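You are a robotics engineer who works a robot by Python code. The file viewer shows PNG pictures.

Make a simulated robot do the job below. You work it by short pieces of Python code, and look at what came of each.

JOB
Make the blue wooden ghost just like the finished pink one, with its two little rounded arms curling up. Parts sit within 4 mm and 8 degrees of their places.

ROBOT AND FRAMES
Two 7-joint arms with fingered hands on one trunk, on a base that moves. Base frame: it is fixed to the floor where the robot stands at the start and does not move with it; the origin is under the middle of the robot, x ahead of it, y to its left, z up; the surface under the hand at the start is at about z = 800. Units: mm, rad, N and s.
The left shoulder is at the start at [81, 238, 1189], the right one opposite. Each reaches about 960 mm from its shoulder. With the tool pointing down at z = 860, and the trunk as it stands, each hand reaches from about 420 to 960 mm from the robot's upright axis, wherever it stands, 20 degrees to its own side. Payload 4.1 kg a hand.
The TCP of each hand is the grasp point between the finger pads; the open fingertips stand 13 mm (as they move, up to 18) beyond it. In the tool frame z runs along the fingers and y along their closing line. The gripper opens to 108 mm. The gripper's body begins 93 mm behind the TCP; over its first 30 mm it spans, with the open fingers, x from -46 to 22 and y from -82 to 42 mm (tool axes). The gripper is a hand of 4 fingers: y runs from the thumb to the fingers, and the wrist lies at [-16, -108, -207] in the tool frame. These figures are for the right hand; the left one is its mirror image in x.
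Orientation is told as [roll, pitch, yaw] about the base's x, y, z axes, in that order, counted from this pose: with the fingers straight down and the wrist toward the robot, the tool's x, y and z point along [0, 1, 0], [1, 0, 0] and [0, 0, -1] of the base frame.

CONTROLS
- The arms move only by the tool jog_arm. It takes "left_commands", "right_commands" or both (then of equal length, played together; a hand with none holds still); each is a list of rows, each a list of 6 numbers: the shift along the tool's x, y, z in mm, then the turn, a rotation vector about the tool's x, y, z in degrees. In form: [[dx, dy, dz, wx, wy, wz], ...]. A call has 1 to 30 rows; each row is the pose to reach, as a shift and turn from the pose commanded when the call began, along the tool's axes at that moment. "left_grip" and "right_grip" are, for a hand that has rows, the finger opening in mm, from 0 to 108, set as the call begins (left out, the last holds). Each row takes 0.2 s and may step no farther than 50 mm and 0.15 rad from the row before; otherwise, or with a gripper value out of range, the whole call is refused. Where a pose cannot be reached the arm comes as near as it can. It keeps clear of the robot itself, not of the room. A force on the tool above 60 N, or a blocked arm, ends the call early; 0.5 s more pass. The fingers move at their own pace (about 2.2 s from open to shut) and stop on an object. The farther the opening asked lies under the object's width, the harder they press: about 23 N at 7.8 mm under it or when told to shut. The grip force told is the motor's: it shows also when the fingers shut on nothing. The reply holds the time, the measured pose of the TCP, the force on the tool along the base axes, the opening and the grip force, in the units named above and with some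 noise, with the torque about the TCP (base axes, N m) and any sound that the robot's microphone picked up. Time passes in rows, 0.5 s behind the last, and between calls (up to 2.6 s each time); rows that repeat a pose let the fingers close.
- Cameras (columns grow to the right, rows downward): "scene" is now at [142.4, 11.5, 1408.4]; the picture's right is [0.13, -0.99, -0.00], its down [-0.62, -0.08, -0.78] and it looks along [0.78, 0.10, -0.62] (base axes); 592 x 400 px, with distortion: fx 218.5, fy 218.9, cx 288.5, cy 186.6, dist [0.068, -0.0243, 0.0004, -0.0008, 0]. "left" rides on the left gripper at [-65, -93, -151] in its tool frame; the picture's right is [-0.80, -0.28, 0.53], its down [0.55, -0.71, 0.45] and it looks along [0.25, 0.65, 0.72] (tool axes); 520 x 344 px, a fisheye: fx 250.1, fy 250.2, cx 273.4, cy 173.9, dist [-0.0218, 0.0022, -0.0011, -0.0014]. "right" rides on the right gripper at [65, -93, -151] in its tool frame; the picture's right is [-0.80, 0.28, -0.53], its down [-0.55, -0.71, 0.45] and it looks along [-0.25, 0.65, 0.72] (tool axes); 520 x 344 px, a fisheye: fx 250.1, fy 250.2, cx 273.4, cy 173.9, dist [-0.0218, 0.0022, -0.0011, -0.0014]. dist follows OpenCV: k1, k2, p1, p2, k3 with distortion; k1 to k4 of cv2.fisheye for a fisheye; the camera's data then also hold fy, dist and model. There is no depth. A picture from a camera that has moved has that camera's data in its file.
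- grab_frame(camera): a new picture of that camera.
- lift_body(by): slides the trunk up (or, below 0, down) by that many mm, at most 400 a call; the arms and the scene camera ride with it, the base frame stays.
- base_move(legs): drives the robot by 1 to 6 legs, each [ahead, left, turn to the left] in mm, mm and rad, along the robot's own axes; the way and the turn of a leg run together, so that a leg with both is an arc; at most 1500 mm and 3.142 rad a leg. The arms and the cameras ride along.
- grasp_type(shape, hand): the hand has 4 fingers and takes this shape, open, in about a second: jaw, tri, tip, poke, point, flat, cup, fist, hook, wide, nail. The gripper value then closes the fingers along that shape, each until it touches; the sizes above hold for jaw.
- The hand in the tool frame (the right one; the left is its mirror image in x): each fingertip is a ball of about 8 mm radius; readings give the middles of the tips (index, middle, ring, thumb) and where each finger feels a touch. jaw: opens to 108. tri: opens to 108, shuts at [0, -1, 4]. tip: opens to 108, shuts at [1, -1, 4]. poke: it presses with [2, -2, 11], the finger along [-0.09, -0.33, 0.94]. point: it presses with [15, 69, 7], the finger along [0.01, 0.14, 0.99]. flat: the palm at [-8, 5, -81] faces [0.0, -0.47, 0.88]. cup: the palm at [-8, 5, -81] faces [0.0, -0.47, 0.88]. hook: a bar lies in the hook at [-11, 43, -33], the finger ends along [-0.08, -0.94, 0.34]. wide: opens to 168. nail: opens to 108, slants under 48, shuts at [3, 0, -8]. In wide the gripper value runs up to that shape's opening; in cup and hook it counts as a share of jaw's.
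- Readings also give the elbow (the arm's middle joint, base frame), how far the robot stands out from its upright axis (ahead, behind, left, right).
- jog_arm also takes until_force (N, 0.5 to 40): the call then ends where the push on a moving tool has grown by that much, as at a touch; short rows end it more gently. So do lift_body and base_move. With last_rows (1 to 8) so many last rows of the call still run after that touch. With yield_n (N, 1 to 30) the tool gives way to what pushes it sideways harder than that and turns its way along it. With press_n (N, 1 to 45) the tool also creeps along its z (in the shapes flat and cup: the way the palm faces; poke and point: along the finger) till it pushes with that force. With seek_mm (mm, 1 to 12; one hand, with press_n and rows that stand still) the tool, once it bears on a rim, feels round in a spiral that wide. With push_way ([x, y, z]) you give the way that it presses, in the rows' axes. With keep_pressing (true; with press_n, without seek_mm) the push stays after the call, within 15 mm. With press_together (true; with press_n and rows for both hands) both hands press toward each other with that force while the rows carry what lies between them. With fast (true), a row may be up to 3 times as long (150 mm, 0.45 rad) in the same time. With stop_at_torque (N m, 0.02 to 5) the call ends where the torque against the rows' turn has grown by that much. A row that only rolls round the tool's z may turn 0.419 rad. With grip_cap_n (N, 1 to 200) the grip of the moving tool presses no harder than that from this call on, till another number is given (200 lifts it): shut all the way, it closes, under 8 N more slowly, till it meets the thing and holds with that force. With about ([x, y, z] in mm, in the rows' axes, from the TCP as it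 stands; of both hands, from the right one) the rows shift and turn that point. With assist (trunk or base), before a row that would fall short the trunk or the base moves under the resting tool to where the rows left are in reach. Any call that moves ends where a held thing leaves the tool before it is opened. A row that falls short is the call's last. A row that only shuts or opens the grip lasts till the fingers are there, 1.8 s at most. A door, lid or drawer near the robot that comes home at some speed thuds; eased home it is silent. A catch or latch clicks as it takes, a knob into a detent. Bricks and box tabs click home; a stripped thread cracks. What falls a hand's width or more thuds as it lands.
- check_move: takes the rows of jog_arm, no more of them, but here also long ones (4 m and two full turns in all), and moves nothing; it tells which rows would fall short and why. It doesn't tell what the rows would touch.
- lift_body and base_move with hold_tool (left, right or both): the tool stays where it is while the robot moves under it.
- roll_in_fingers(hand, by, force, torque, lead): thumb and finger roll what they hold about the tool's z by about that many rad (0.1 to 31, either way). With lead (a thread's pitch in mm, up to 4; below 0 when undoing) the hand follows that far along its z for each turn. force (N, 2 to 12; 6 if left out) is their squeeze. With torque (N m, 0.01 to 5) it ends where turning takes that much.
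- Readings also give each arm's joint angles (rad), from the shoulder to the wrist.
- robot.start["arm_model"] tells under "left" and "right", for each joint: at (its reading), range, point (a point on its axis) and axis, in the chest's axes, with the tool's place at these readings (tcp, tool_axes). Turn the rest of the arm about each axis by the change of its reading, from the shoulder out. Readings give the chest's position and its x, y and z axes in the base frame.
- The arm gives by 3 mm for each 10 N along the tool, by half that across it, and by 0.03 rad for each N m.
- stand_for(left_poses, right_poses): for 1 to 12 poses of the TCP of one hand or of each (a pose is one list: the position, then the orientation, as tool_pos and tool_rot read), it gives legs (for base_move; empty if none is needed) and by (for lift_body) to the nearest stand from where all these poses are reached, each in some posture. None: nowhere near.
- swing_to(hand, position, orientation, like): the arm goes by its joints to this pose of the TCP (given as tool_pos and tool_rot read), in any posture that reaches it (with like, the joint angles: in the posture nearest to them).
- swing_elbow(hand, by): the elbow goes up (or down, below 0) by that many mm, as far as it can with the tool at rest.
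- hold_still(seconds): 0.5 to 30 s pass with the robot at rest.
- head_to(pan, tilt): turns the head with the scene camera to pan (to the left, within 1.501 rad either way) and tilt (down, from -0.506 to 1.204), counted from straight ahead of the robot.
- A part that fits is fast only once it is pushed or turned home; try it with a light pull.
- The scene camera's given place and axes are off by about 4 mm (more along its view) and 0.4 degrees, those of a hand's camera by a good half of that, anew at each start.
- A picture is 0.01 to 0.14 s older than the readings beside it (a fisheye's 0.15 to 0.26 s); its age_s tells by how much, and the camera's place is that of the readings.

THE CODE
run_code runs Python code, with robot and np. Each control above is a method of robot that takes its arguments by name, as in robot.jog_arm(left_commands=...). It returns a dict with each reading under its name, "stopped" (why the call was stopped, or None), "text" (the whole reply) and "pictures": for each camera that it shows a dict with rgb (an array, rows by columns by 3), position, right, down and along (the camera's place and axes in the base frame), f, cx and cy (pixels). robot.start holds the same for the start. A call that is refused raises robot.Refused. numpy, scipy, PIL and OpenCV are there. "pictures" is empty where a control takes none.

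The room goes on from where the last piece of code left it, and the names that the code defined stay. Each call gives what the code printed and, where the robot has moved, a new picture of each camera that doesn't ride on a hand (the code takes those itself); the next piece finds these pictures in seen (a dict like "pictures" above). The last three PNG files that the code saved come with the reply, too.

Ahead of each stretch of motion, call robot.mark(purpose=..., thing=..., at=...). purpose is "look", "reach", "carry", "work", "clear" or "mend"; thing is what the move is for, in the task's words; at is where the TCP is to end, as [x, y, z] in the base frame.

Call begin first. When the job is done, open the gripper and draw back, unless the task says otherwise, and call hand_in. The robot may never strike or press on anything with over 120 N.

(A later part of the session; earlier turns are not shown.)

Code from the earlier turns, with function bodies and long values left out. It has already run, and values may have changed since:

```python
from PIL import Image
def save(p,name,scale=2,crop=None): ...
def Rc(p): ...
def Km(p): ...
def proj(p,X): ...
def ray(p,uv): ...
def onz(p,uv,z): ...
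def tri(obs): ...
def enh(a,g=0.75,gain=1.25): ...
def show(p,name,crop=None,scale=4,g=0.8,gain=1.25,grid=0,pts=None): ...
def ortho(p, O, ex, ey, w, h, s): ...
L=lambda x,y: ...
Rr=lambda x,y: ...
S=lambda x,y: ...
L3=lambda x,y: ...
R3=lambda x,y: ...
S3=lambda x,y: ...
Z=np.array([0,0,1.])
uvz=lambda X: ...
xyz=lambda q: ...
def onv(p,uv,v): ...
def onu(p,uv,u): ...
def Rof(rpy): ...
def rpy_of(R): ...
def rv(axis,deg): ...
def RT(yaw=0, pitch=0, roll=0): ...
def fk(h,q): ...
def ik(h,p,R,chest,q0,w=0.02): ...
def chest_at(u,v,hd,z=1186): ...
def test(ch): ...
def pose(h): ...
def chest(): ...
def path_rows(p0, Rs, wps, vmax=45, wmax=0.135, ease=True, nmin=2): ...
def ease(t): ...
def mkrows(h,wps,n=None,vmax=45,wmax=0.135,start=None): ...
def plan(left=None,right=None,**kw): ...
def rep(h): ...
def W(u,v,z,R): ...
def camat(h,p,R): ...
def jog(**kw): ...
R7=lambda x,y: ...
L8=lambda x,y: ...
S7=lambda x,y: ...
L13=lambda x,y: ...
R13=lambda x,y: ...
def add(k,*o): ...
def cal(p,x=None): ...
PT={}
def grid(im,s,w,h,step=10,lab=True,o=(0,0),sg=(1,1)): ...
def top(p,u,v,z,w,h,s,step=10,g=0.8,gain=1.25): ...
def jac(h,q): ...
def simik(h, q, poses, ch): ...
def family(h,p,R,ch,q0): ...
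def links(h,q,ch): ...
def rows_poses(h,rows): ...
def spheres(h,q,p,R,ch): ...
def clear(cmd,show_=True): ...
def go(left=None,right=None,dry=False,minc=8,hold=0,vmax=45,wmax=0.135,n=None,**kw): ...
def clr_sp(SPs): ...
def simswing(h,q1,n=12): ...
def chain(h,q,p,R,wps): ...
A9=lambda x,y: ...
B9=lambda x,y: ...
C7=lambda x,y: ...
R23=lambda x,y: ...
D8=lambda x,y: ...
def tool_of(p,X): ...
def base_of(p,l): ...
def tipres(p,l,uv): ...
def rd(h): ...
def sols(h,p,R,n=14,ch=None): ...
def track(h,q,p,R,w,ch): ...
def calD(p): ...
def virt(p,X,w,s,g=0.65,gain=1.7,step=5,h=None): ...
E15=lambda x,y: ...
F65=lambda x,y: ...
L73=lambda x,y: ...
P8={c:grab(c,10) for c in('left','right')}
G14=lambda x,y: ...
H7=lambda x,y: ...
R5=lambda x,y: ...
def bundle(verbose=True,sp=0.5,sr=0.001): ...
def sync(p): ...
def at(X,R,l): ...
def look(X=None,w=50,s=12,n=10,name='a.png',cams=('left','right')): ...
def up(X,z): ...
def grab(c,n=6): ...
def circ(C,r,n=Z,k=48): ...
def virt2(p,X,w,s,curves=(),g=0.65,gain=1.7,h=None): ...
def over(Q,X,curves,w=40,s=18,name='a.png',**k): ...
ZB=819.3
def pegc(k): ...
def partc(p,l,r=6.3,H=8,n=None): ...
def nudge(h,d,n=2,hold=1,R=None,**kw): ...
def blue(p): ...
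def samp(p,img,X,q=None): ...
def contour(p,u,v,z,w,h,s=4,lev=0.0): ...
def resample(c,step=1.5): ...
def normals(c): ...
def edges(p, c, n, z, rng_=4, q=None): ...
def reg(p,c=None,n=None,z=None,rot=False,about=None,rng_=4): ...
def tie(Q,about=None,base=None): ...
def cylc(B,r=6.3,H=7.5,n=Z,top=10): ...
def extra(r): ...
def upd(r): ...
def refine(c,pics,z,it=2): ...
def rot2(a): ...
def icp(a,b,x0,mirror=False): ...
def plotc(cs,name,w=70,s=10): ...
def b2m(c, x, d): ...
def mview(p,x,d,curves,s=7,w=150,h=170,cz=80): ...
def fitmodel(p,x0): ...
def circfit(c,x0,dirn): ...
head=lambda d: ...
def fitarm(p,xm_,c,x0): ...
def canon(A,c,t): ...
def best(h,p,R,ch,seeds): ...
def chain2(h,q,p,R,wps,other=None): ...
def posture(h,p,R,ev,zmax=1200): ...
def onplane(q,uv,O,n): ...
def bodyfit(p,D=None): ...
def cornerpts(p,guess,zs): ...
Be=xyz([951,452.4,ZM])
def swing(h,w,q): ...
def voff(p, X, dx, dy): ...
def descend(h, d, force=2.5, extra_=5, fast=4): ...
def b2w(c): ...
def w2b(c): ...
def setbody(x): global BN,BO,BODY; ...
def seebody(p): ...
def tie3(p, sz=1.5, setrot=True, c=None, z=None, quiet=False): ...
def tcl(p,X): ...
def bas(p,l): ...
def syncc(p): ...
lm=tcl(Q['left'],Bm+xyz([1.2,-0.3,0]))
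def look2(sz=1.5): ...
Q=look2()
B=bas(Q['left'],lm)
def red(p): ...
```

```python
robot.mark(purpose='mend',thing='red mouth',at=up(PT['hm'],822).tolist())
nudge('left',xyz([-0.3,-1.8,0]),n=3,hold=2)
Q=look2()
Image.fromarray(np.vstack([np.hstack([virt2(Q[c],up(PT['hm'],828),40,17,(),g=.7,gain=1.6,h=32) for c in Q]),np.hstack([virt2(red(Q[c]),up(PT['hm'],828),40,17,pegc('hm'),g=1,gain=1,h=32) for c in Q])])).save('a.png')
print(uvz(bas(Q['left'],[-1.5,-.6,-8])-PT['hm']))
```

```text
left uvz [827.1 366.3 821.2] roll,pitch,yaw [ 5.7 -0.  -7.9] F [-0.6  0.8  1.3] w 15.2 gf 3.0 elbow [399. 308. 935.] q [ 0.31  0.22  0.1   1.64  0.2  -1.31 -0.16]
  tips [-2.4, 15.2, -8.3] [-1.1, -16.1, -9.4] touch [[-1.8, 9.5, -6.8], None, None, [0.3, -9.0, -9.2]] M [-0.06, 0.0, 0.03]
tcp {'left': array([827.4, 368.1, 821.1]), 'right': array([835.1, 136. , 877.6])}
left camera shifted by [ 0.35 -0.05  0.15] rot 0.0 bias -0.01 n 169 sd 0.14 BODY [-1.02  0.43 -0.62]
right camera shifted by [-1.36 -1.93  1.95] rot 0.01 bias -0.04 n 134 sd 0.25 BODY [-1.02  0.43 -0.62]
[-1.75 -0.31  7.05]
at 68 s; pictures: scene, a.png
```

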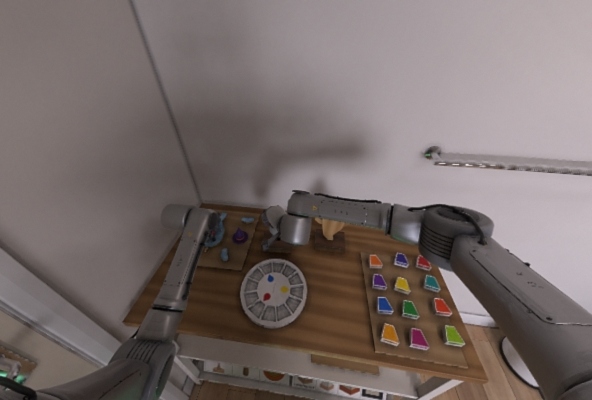

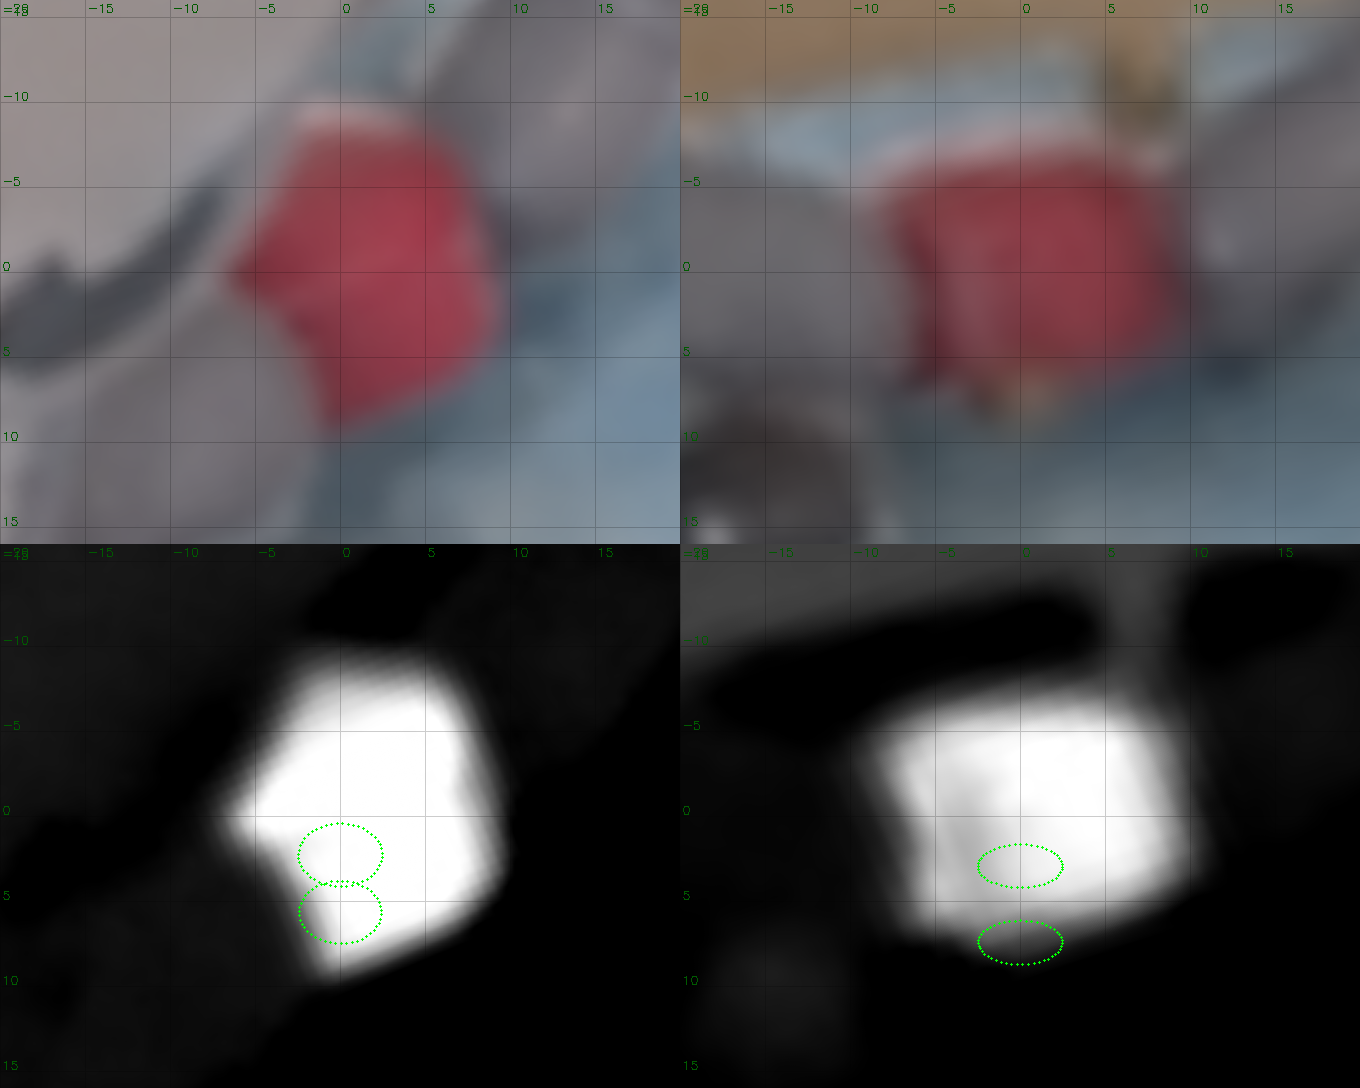

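```python
r=jog(left_commands=[[0,0,-0.5,0,0,0]]*2+[[0,0,-1,0,0,0]]*2,left_grip=26); rd('left')
Q=look2()
def duo(Q,X,cur=()):
    Image.fromarray(np.vstack([np.hstack([virt2(Q[c],X,40,17,cur,g=.7,gain=1.6,h=32) for c in Q]),np.hstack([virt2(red(Q[c]),X,40,17,pegc('hm'),g=1,gain=1,h=32) for c in Q])])).save('a.png')
duo(Q,up(PT['hm'],828),cylc(up(PT['hm'],ZB),8.3,10,top=11.3))
```

```text
left uvz [827.7 367.6 821.7] roll,pitch,yaw [ 5.7 -0.  -7.9] F [-0.9  0.1  1. ] w 24.4 gf 0.2 elbow [399. 308. 935.] q [ 0.31  0.22  0.1   1.64  0.21 -1.31 -0.16]
  tips [-2.2, 19.9, -6.8] [-0.2, -20.9, -8.8] touch [[-4.6, 18.4, 0.5], None, None, None] M [-0.01, 0.0, 0.01]
tcp {'left': array([827. , 368.7, 822.7]), 'right': array([835. , 136. , 877.7])}
left camera shifted by [ 0.79 -0.05 -0.86] rot -0.0 bias -0.01 n 164 sd 0.14 BODY [-1.03  0.45 -0.67]
right camera shifted by [-0.98 -1.61  1.32] rot -0.18 bias -0.09 n 130 sd 0.23 BODY [-1.03  0.45 -0.67]
at 70 s; pictures: scene, a.png
```

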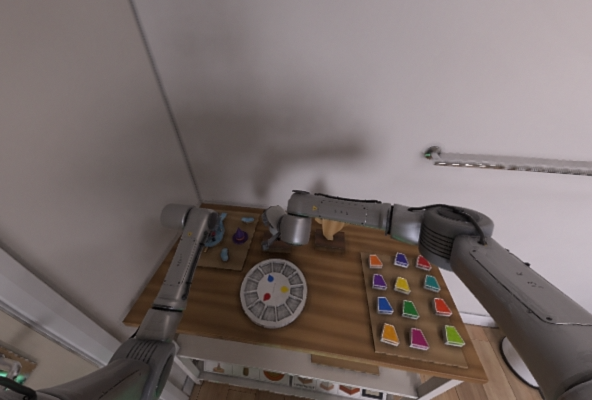

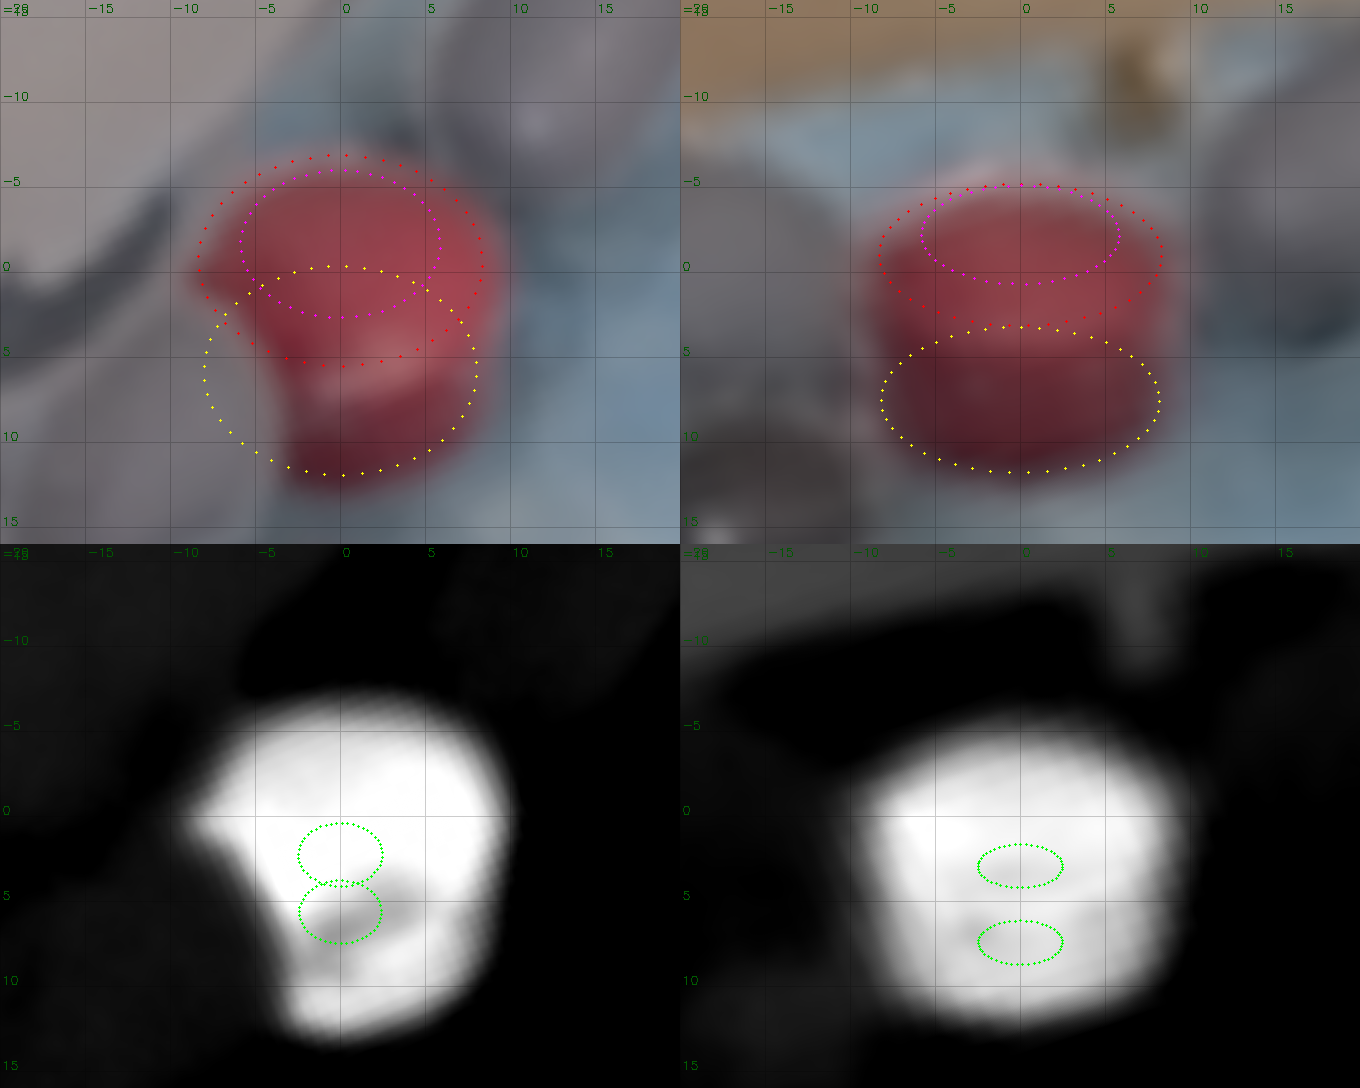

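```python
def press(k,ztop,R=None,off=(0,0),F=15):
    robot_p,Rs=pose('left'); R=Rs if R is None else R
    tgt=at(up(PT[k],ztop+3.5)+xyz([off[0],off[1],0]),R,[-3.9,-1.0,1.0])
    go(left=[(up(robot_p,tgt[0][2]+1),Rs),tgt],n=4)
    r=jog(left_commands=[[0]*6],left_grip=0,grip_cap_n=10)
    p_,R_=pose('left'); rows=[list(map(float,np.r_[R_.T@(-Z*z),0,0,0])) for z in np.arange(2,16,1.5)]
    r=upd(robot.jog_arm(left_commands=rows,until_force=F)); print((r['stopped'] or '')[:70]); rd('left')
robot.mark(purpose='work',thing='red mouth',at=up(PT['hm'],831).tolist())
press('hm',830.8,off=(-0.3,-0.5))
Q=look2(); over(Q,up(PT['hm'],828),cylc(up(PT['hm'],ZB),8.6,10,top=11.3),w=50,s=14)
```

```text
left 4 rows {'lwall': (55, 'cyl', 3), 'bwall': (156, 'fing', 3), 'table': (65, 'fing', 0), 'lever': (99, 'elbow', 3), 'model': (314, 'cam', 0)} maxerr 0.0 0.0 q [ 0.34  0.23  0.1   1.64  0.21 -1.33 -0.15] elbow [406. 313. 938.]
arms (np.float64(131.60879149494139), 'cam', 'cam', 2)
left uvz [829.3 367.9 835.8] roll,pitch,yaw [ 5.7 -0.  -7.9] F [ 0.2 -0.1 -0.1] w 24.4 gf 0.0 elbow [404. 310. 934.] q [ 0.33  0.23  0.1   1.67  0.21 -1.34 -0.15]
  tips [[-2.2, 21.1, -6.3], [9.5, -4.1, -51.7], [27.0, -6.5, -60.6], [0.4, -21.6, -6.9]]
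HEARD snap
stopped in row 9 (left hand): the force on the tool changed by as much
left uvz [832.5 368.4 832.6] roll,pitch,yaw [ 5.8  0.6 -7.9] F [ 1.5 -0.9  2.8] w 0.0 gf 9.9 elbow [403. 313. 935.] q [ 0.33  0.23  0.1   1.66  0.21 -1.32 -0.15]
  tips [-3.2, 6.5, -7.5] [-3.6, -4.7, -9.0] touch None M [-0.01, -0.05, 0.01]
tcp {'left': array([831.2, 369.8, 833.9]), 'right': array([834.9, 135.9, 877.9])}
left camera shifted by [ 0.95 -0.96 -1.34] rot -0.0 bias -0.03 n 188 sd 0.17 BODY [-1.05  0.48 -0.74]
right camera shifted by [-0.26 -1.38  0.28] rot -0.0 bias -0.04 n 135 sd 0.18 BODY [-1.05  0.48 -0.74]
at 75 s; pictures: scene, a.png
```

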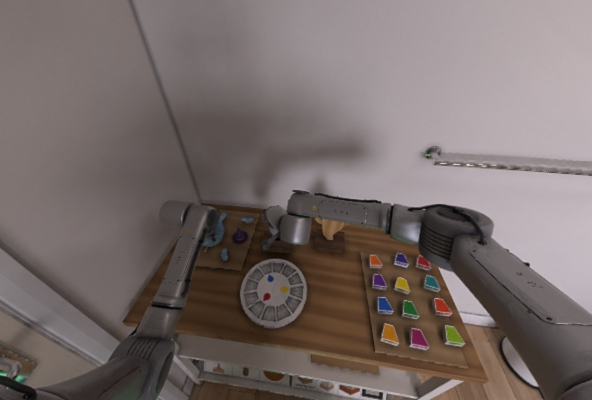

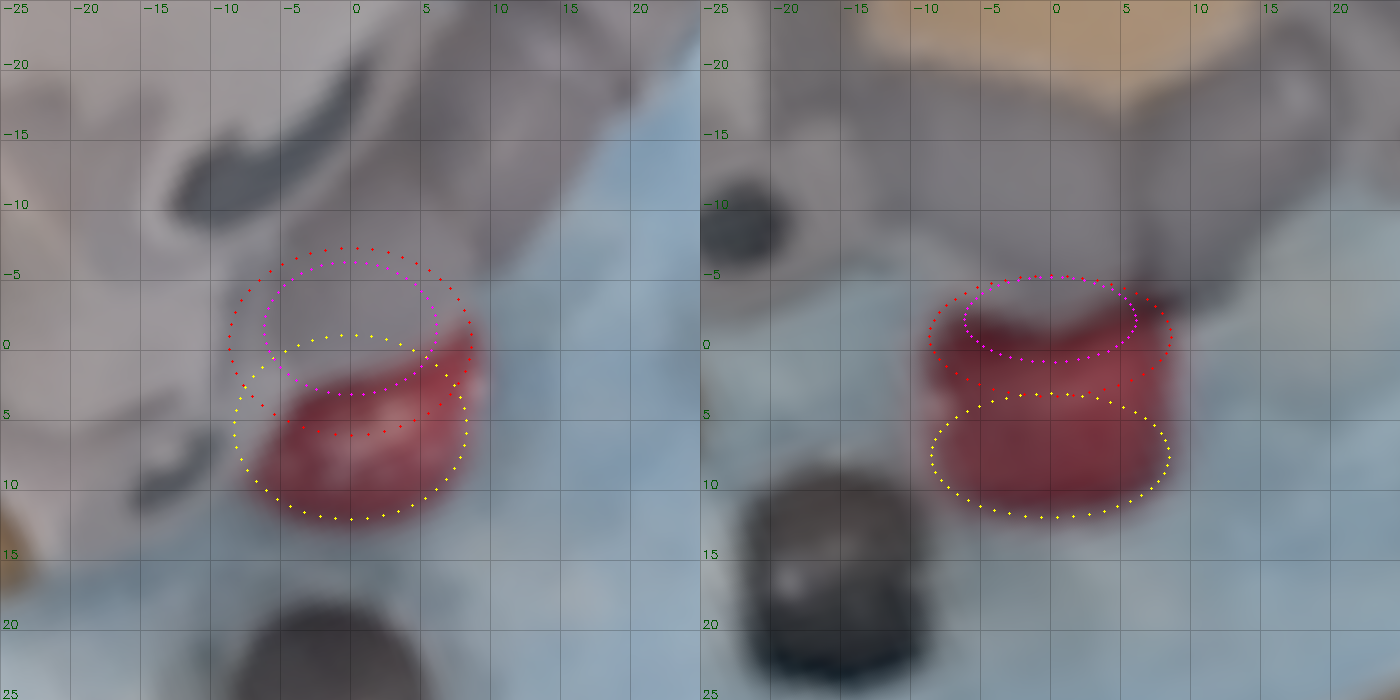

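```python
Re=RT(18,2,4); le=np.array([-1.6,0,-6.0])
pL,RL=pose('left')
robot.mark(purpose='reach',thing='second black eye',at=up(Be,809).tolist())
go(left=[(pL+Z*14,RL),at(xyz([905,425,852]),RT(12,1,5),le),at(up(Be,838),Re,le),at(up(Be,828.5),Re,le)],left_grip=24,hold=2,minc=6,vmax=35)
Q=look(); Q['right']['D']=P8['right']['D'].copy(); tie3(Q['left']); syncc(Q['left'])
over(Q,Be+Z*8,cylc(Be),w=50,s=14); print(tcl(Q['left'],Be+Z*7)); show(Q['left'],'l.png',None,2.5)
```

```text
left 9 rows {'lwall': (10, 'hand', 8), 'bwall': (34, 'fing', 5), 'table': (61, 'fing', 6), 'lever': (97, 'elbow', 0), 'model': (313, 'cam', 1)} maxerr 0.0 0.0 q [ 0.67  0.28  0.18  0.95 -0.04 -1.    0.23] elbow [ 520.  313. 1015.]
arms (np.float64(132.22686412120737), 'cam', 'cam', 0)
left uvz [949.8 454.2 821. ] roll,pitch,yaw [ 4.5  1.4 17.8] F [-0.1 -0.4  0.7] w 24.6 gf 0.0 elbow [ 515.  315. 1011.] q [ 0.66  0.29  0.17  0.99 -0.03 -1.03  0.23]
  tips [[-1.8, 20.0, -8.1], [9.6, -3.9, -51.3], [27.1, -6.8, -59.3], [0.2, -20.1, -8.0]]
tcp {'left': array([949.8, 455.5, 821.7]), 'right': array([835.3, 136. , 877.5])}
left camera shifted by [0.65 0.54 0.39] rot -0.0 bias -0.03 n 148 sd 0.22 BODY [-1.03  0.45 -0.68]
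[-4.27 -0.81  7.44]
at 78 s; pictures: scene, a.png, l.png
```

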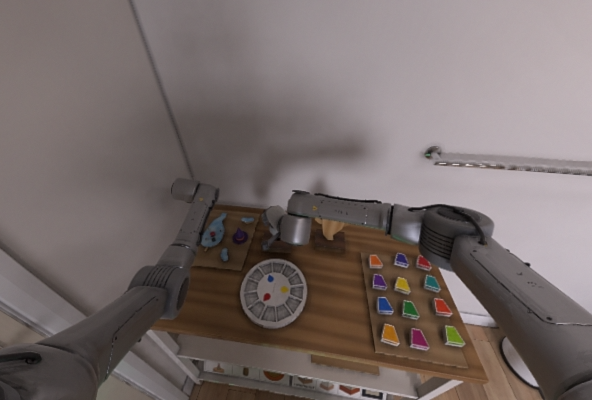

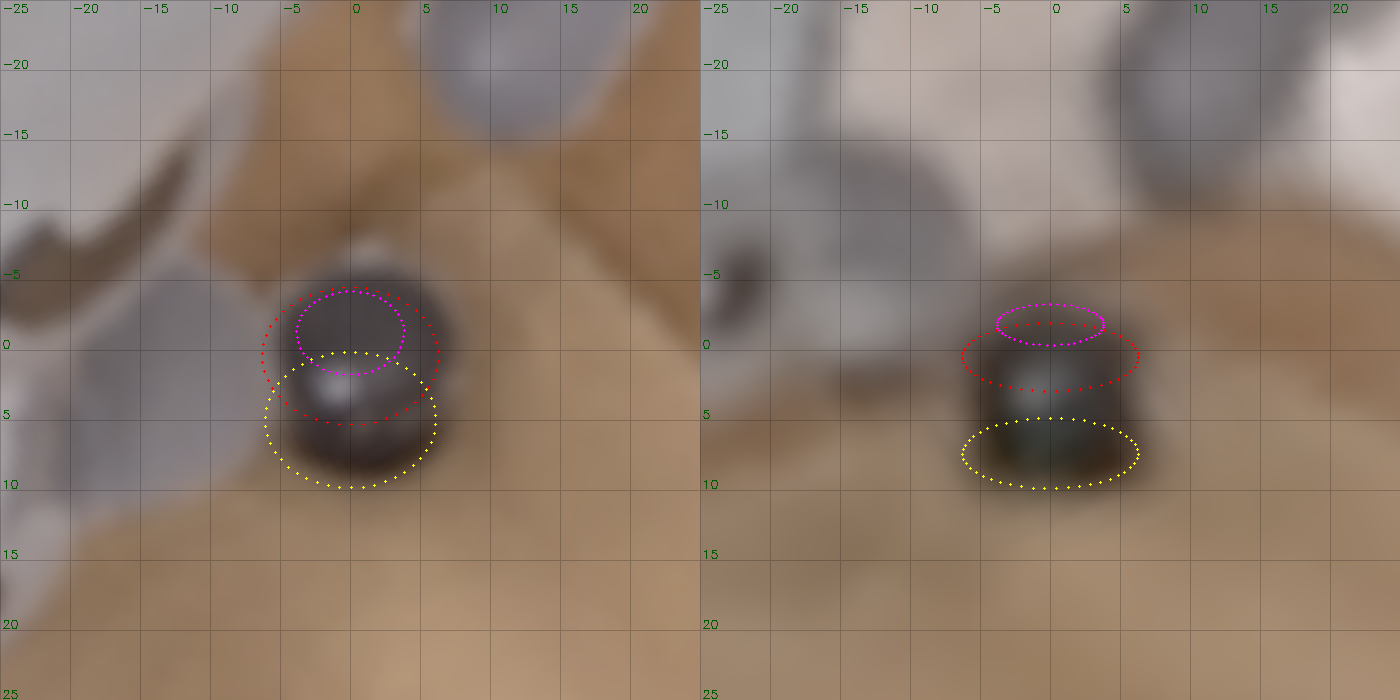

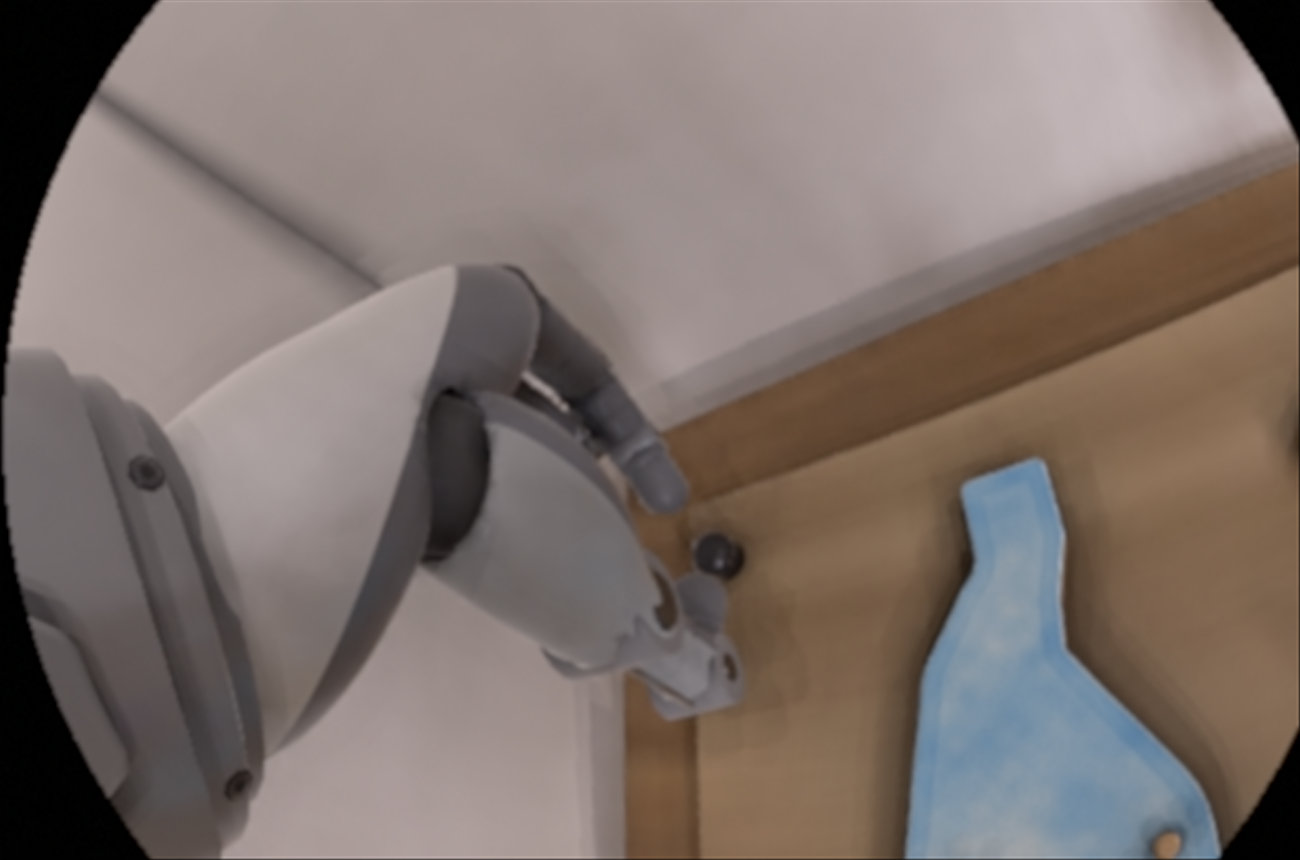

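```python
Xe=Be+voff(Q['left'],Be+Z*6,0.6,-1.0)+Z*7.5
d=Xe-bas(Q['left'],[-1.4,0.0,-6.5]); print(uvz(d))
descend('left',d)
r=jog(left_commands=[[0]*6]*7,left_grip=0,grip_cap_n=5,press_n=3.5); rd('left')
Q=look(); Q['right']['D']=P8['right']['D'].copy(); tie3(Q['left']); syncc(Q['left'])
over(Q,Be+Z*8,cylc(Xe-Z*7.5),w=40,s=18); print(tcl(Q['left'],Xe),uvz(Q['left']['tcpc']))
```

```text
[  1.3   -1.12 -13.64]
stop: stopped in row 6 (left hand): the force on the tool changed 
left uvz [951.4 452.5 809.2] roll,pitch,yaw [ 4.5  1.4 17.8] F [ 0.1  0.  -0.8] w 24.4 gf 0.2 elbow [ 518.  314. 1014.] q [ 0.66  0.29  0.16  0.95 -0.04 -0.99  0.24]
  tips [-1.8, 20.0, -8.1] [0.2, -20.1, -8.0] touch None M [-0.02, -0.01, -0.01]
left uvz [951.2 452.  808.8] roll,pitch,yaw [ 4.4  1.4 17.8] F [-0.8  0.4  3.5] w 10.6 gf 5.0 elbow [ 518.  314. 1014.] q [ 0.66  0.29  0.16  0.95 -0.04 -0.99  0.24]
  tips [-4.0, 12.6, -7.9] [-0.6, -12.5, -9.5] touch [[-3.2, 7.8, -4.5], None, None, [-1.5, -7.4, -8.6]] M [-0.05, -0.03, 0.03]
tcp {'left': array([950.5, 452.2, 808. ]), 'right': array([835. , 135.9, 877.8])}
left camera shifted by [0.98 1.43 0.75] rot 0.0 bias -0.06 n 143 sd 0.21 BODY [-1.05  0.48 -0.74]
[-0.2   0.68 -6.04] [951.52 453.59 808.78]
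at 82 s; pictures: scene, a.png
```

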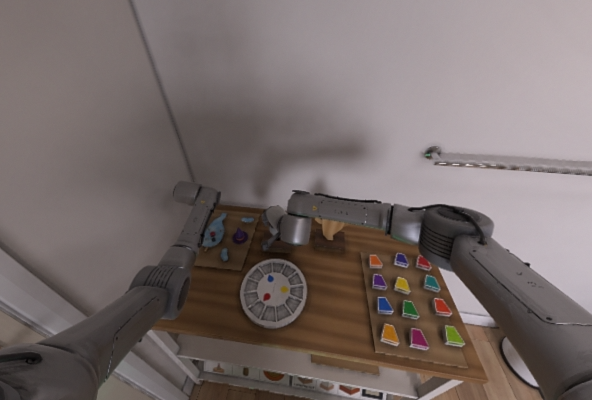

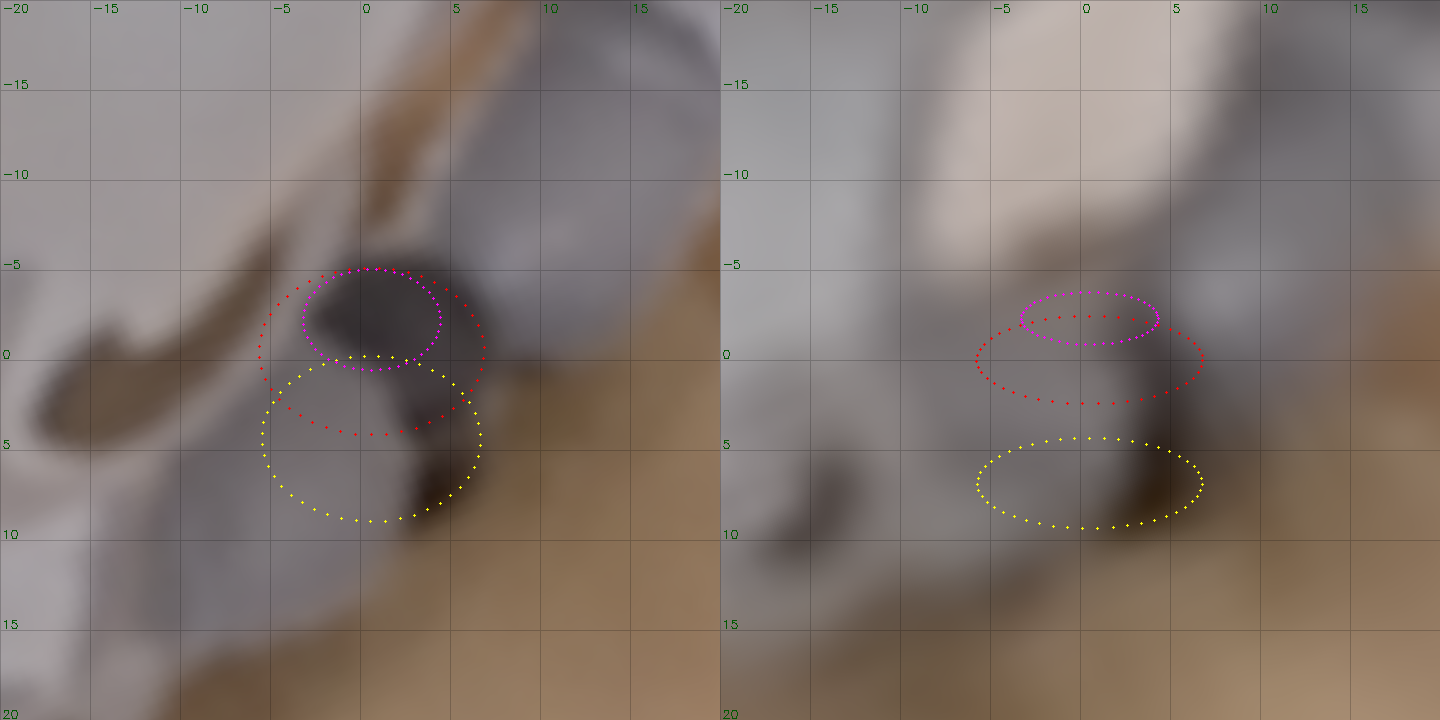

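```python
le=tcl(Q['left'],Xe-Z*7.5+voff(Q['left'],Xe,0.6,-0.2)); print(le)
robot.mark(purpose='carry',thing='second black eye',at=up(PT['he1'],821).tolist())
pL,RL=pose('left'); Rp=RT(15,1.4,4.5)
go(left=[(pL+Z*10,RL),(pL+Z*28+xyz([-6,-4,0]),RL),at(up(PT['he1'],843)+xyz([30,18,0]),Rp,le),at(up(PT['he1'],838),Rp,le),at(up(PT['he1'],829),Rp,le)],hold=2,minc=6,vmax=38)
Q=look2(); B=bas(Q['left'],le); print(uvz(B-PT['he1']),B[2])
over(Q,up(PT['he1'],829),pegc('he1')+cylc(B),w=40,s=18,g=.55,gain=2)
```

```text
[-1.1   1.08  1.42]
left 9 rows {'lwall': (11, 'hand', 0), 'bwall': (33, 'fing', 0), 'table': (60, 'fing', 0), 'lever': (120, 'elbow', 3), 'model': (294, 'cam', 8)} maxerr 0.0 0.0 q [ 0.28  0.11  0.14  1.69 -0.12 -1.33  0.17] elbow [387. 270. 922.]
arms (np.float64(113.82743247501591), 'cam', 'cam', 5)
left uvz [801.3 380.1 828.8] roll,pitch,yaw [ 4.4  1.4 15.1] F [-0.3  0.2 -0.3] w 8.9 gf 3.1 elbow [372. 302. 926.] q [ 0.25  0.21  0.03  1.72 -0.05 -1.34  0.29]
  tips [[-2.2, 13.6, -7.8], [9.0, -3.3, -57.2], [27.0, -6.7, -67.3], [-0.6, -12.5, -9.5]]
tcp {'left': array([800.4, 380.6, 830.6]), 'right': array([835.1, 135.9, 877.6])}
left camera shifted by [ 0.97  0.29 -0.14] rot 0.0 bias -0.03 n 198 sd 0.13 BODY [-1.08  0.54 -0.88]
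right camera shifted by [-0.29 -0.6   1.13] rot -0.05 bias -0.05 n 122 sd 0.17 BODY [-1.08  0.54 -0.88]
[-1.93 -0.41  7.  ] 829.0027439122969
at 84 s; pictures: scene, a.png
```

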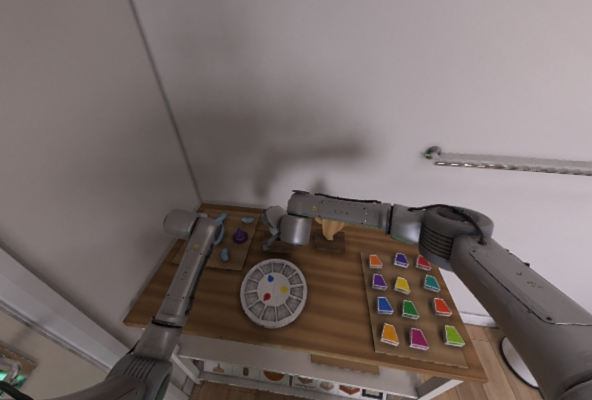

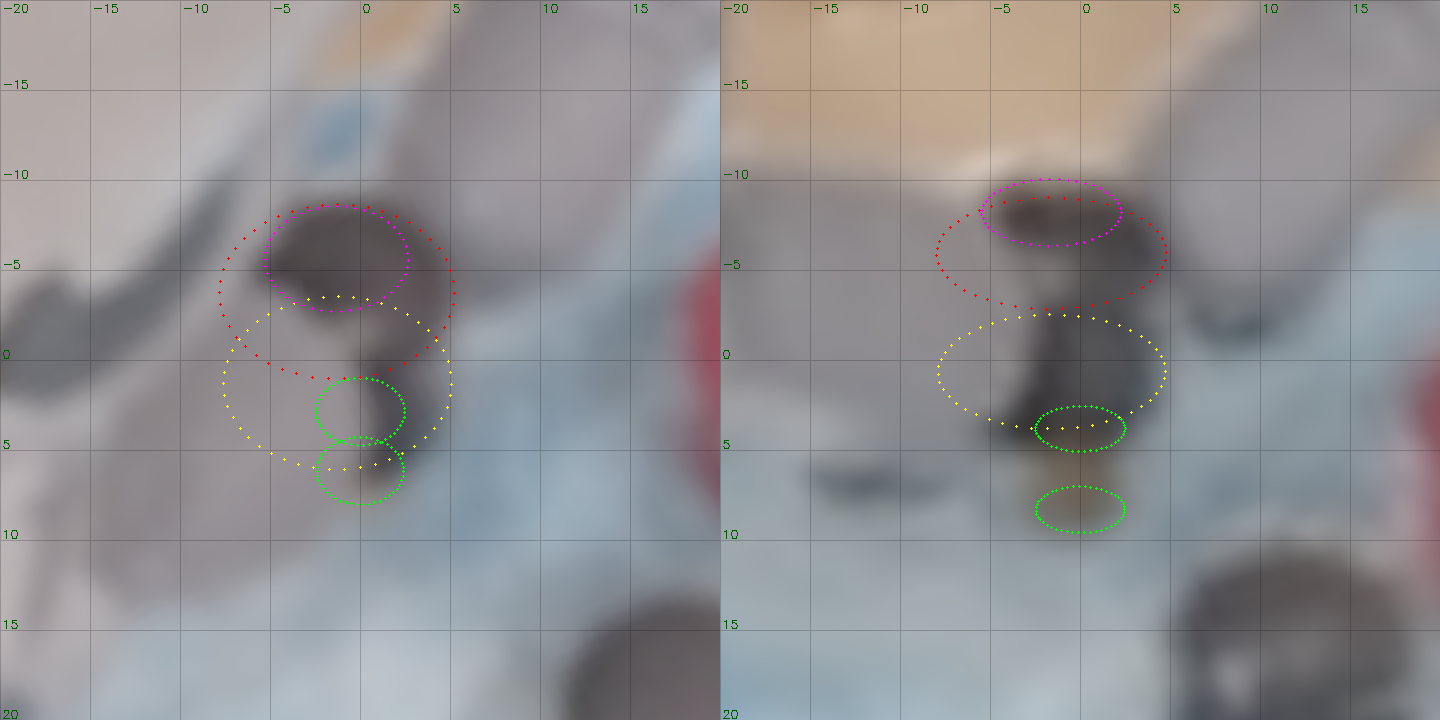

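```python
nudge('left',xyz([1.6,0.4,-2.6]),n=2,hold=1)
Q=look2(); B=bas(Q['left'],le); print(uvz(B-PT['he1']),B[2])
over(Q,up(PT['he1'],829),pegc('he1')+cylc(B),w=40,s=18,g=.55,gain=2)
```

```text
left uvz [801.8 379.8 828.6] roll,pitch,yaw [ 4.4  1.4 15.1] F [ 0.4  1.  -0.2] w 8.9 gf 3.2 elbow [373. 304. 920.] q [ 0.25  0.21  0.03  1.71 -0.05 -1.33  0.29]
  tips [-2.2, 13.6, -7.8] [-0.6, -12.5, -9.5] touch [[-0.9, 6.7, -7.5], None, None, [-0.5, -6.2, -6.6]] M [0.03, 0.02, 0.0]
tcp {'left': array([802.3, 380.9, 826.6]), 'right': array([835. , 136. , 877.6])}
left camera shifted by [0.56 0.72 0.62] rot 0.0 bias -0.05 n 195 sd 0.16 BODY [-1.06  0.5  -0.78]
right camera shifted by [-0.06 -1.11  1.19] rot -0.09 bias -0.05 n 120 sd 0.22 BODY [-1.06  0.5  -0.78]
[-0.33  0.43  3.7 ] 825.7034921261372
at 86 s; pictures: scene, a.png
```

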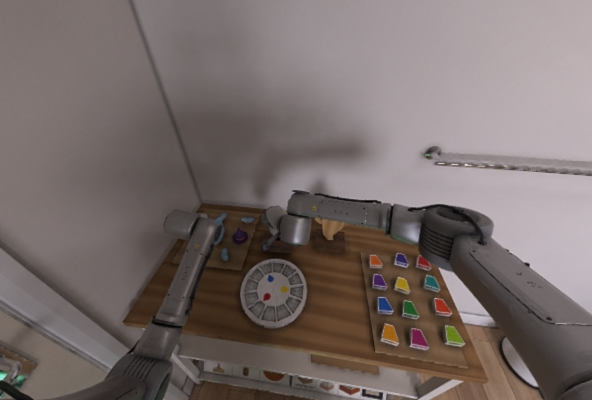

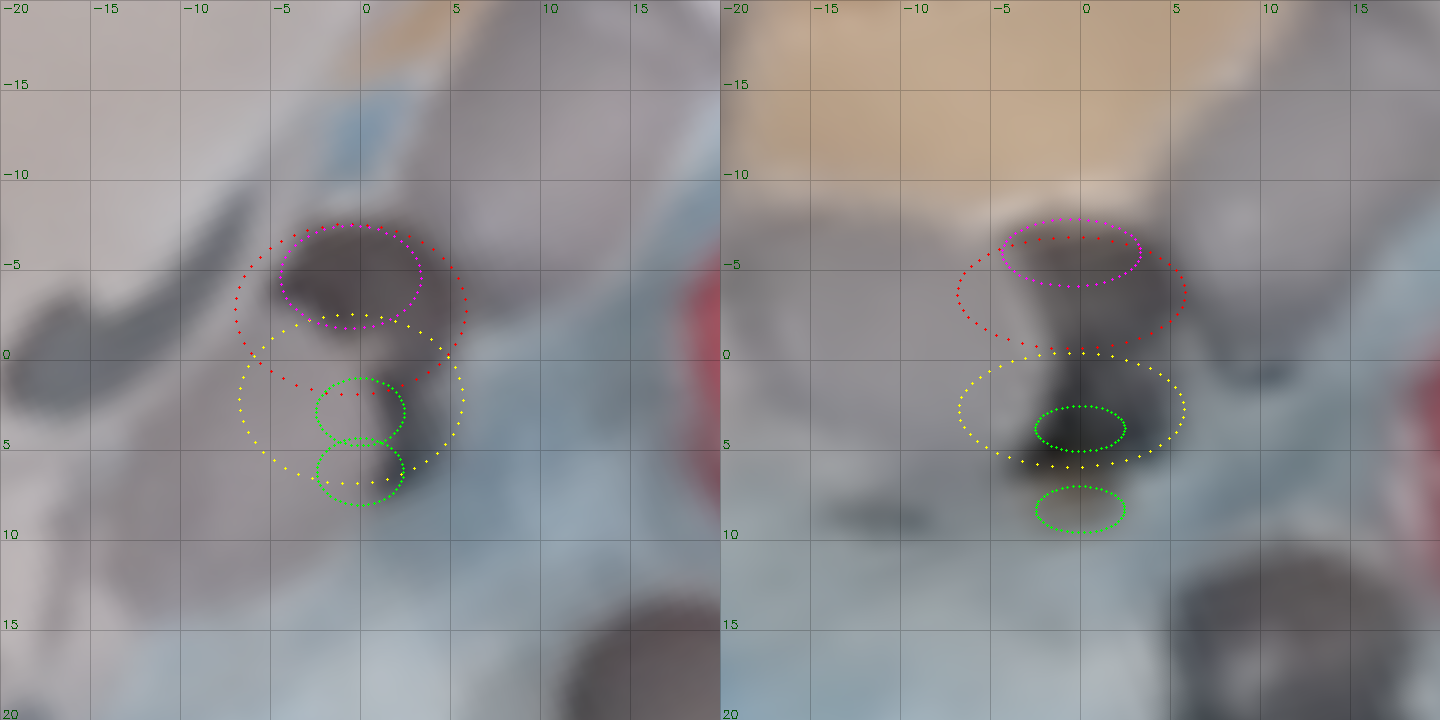

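```python
p_,R_=pose('left')
rows=[list(map(float,np.r_[R_.T@xyz([0.15,-0.45,-z]),0,0,0])) for z in(0.3,1.3,2.4,3.6,3.6)]
r=upd(robot.jog_arm(left_commands=rows,until_force=2.5)); print(r['stopped']); rd('left')
Q=look2(); B=bas(Q['left'],le); print(uvz(B-PT['he1']),B[2])
over(Q,up(PT['he1'],826),pegc('he1')+cylc(B),w=40,s=18,g=.55,gain=2)
```

```text
None
left uvz [803.5 379.7 823.3] roll,pitch,yaw [ 4.4  1.4 15.1] F [-0.6  0.3 -0.9] w 8.9 gf 3.4 elbow [372. 304. 925.] q [ 0.25  0.21  0.03  1.7  -0.06 -1.32  0.3 ]
  tips [-2.2, 13.6, -7.8] [-0.6, -12.5, -9.5] touch [[-0.7, 7.3, -7.5], None, None, [-0.1, -6.9, -7.1]] M [-0.02, 0.01, 0.01]
tcp {'left': array([802.9, 380.1, 823.1]), 'right': array([835.1, 136. , 877.6])}
left camera shifted by [0.48 0.37 0.9 ] rot 0.0 bias -0.01 n 193 sd 0.13 BODY [-1.02  0.43 -0.62]
right camera shifted by [-0.76 -1.36  1.6 ] rot -0.08 bias -0.04 n 118 sd 0.24 BODY [-1.02  0.43 -0.62]
[ 0.23 -0.66  0.49] 822.4853323781803
at 87 s; pictures: scene, a.png
```

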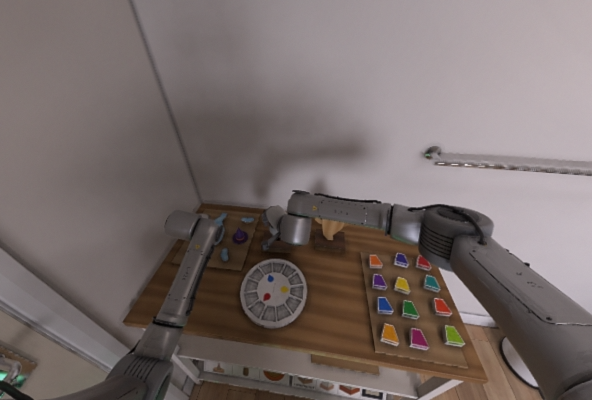

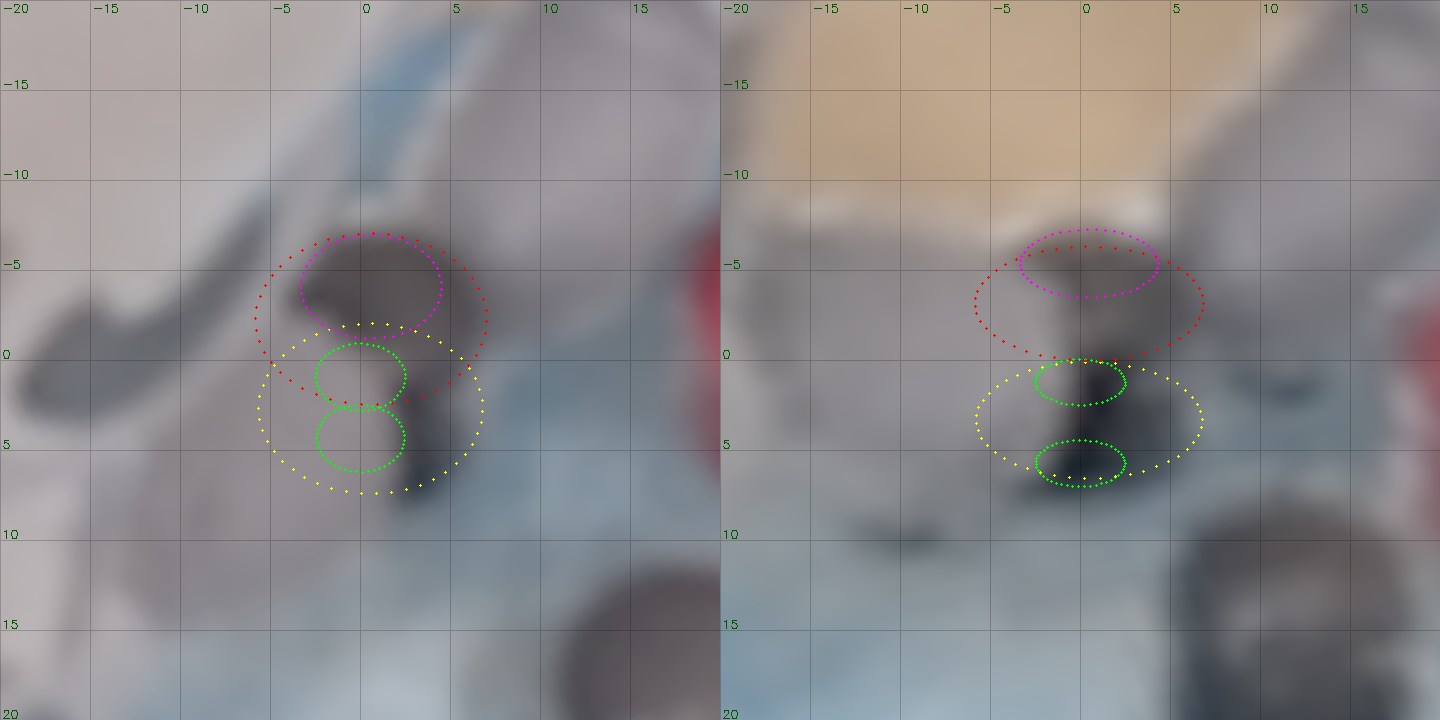

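```python
r=jog(left_commands=[[0,0,1.6,0,0,0]]*3,left_grip=22); rd('left')
Q=look2(); over(Q,up(PT['he1'],826),cylc(up(PT['he1'],ZB)),w=40,s=18,g=.55,gain=2,name='b.png')
```

```text
left uvz [804.9 381.  821.8] roll,pitch,yaw [ 4.4  1.4 15.1] F [ 0.2 -1.   0.2] w 21.8 gf 0.1 elbow [372. 304. 925.] q [ 0.25  0.21  0.03  1.7  -0.06 -1.31  0.3 ]
  tips [-2.4, 19.8, -7.1] [0.2, -18.5, -9.3] touch [None, None, None, [-4.6, -15.0, 0.8]] M [-0.01, -0.01, 0.01]
tcp {'left': array([802.9, 381.8, 822.5]), 'right': array([835.1, 136. , 877.5])}
left camera shifted by [ 0.56 -0.74 -0.47] rot 0.0 bias -0.02 n 191 sd 0.13 BODY [-1.04  0.47 -0.72]
right camera shifted by [-1.09 -1.71  2.04] rot 0.04 bias -0.04 n 118 sd 0.27 BODY [-1.04  0.47 -0.72]
at 88 s; pictures: scene, b.png
```

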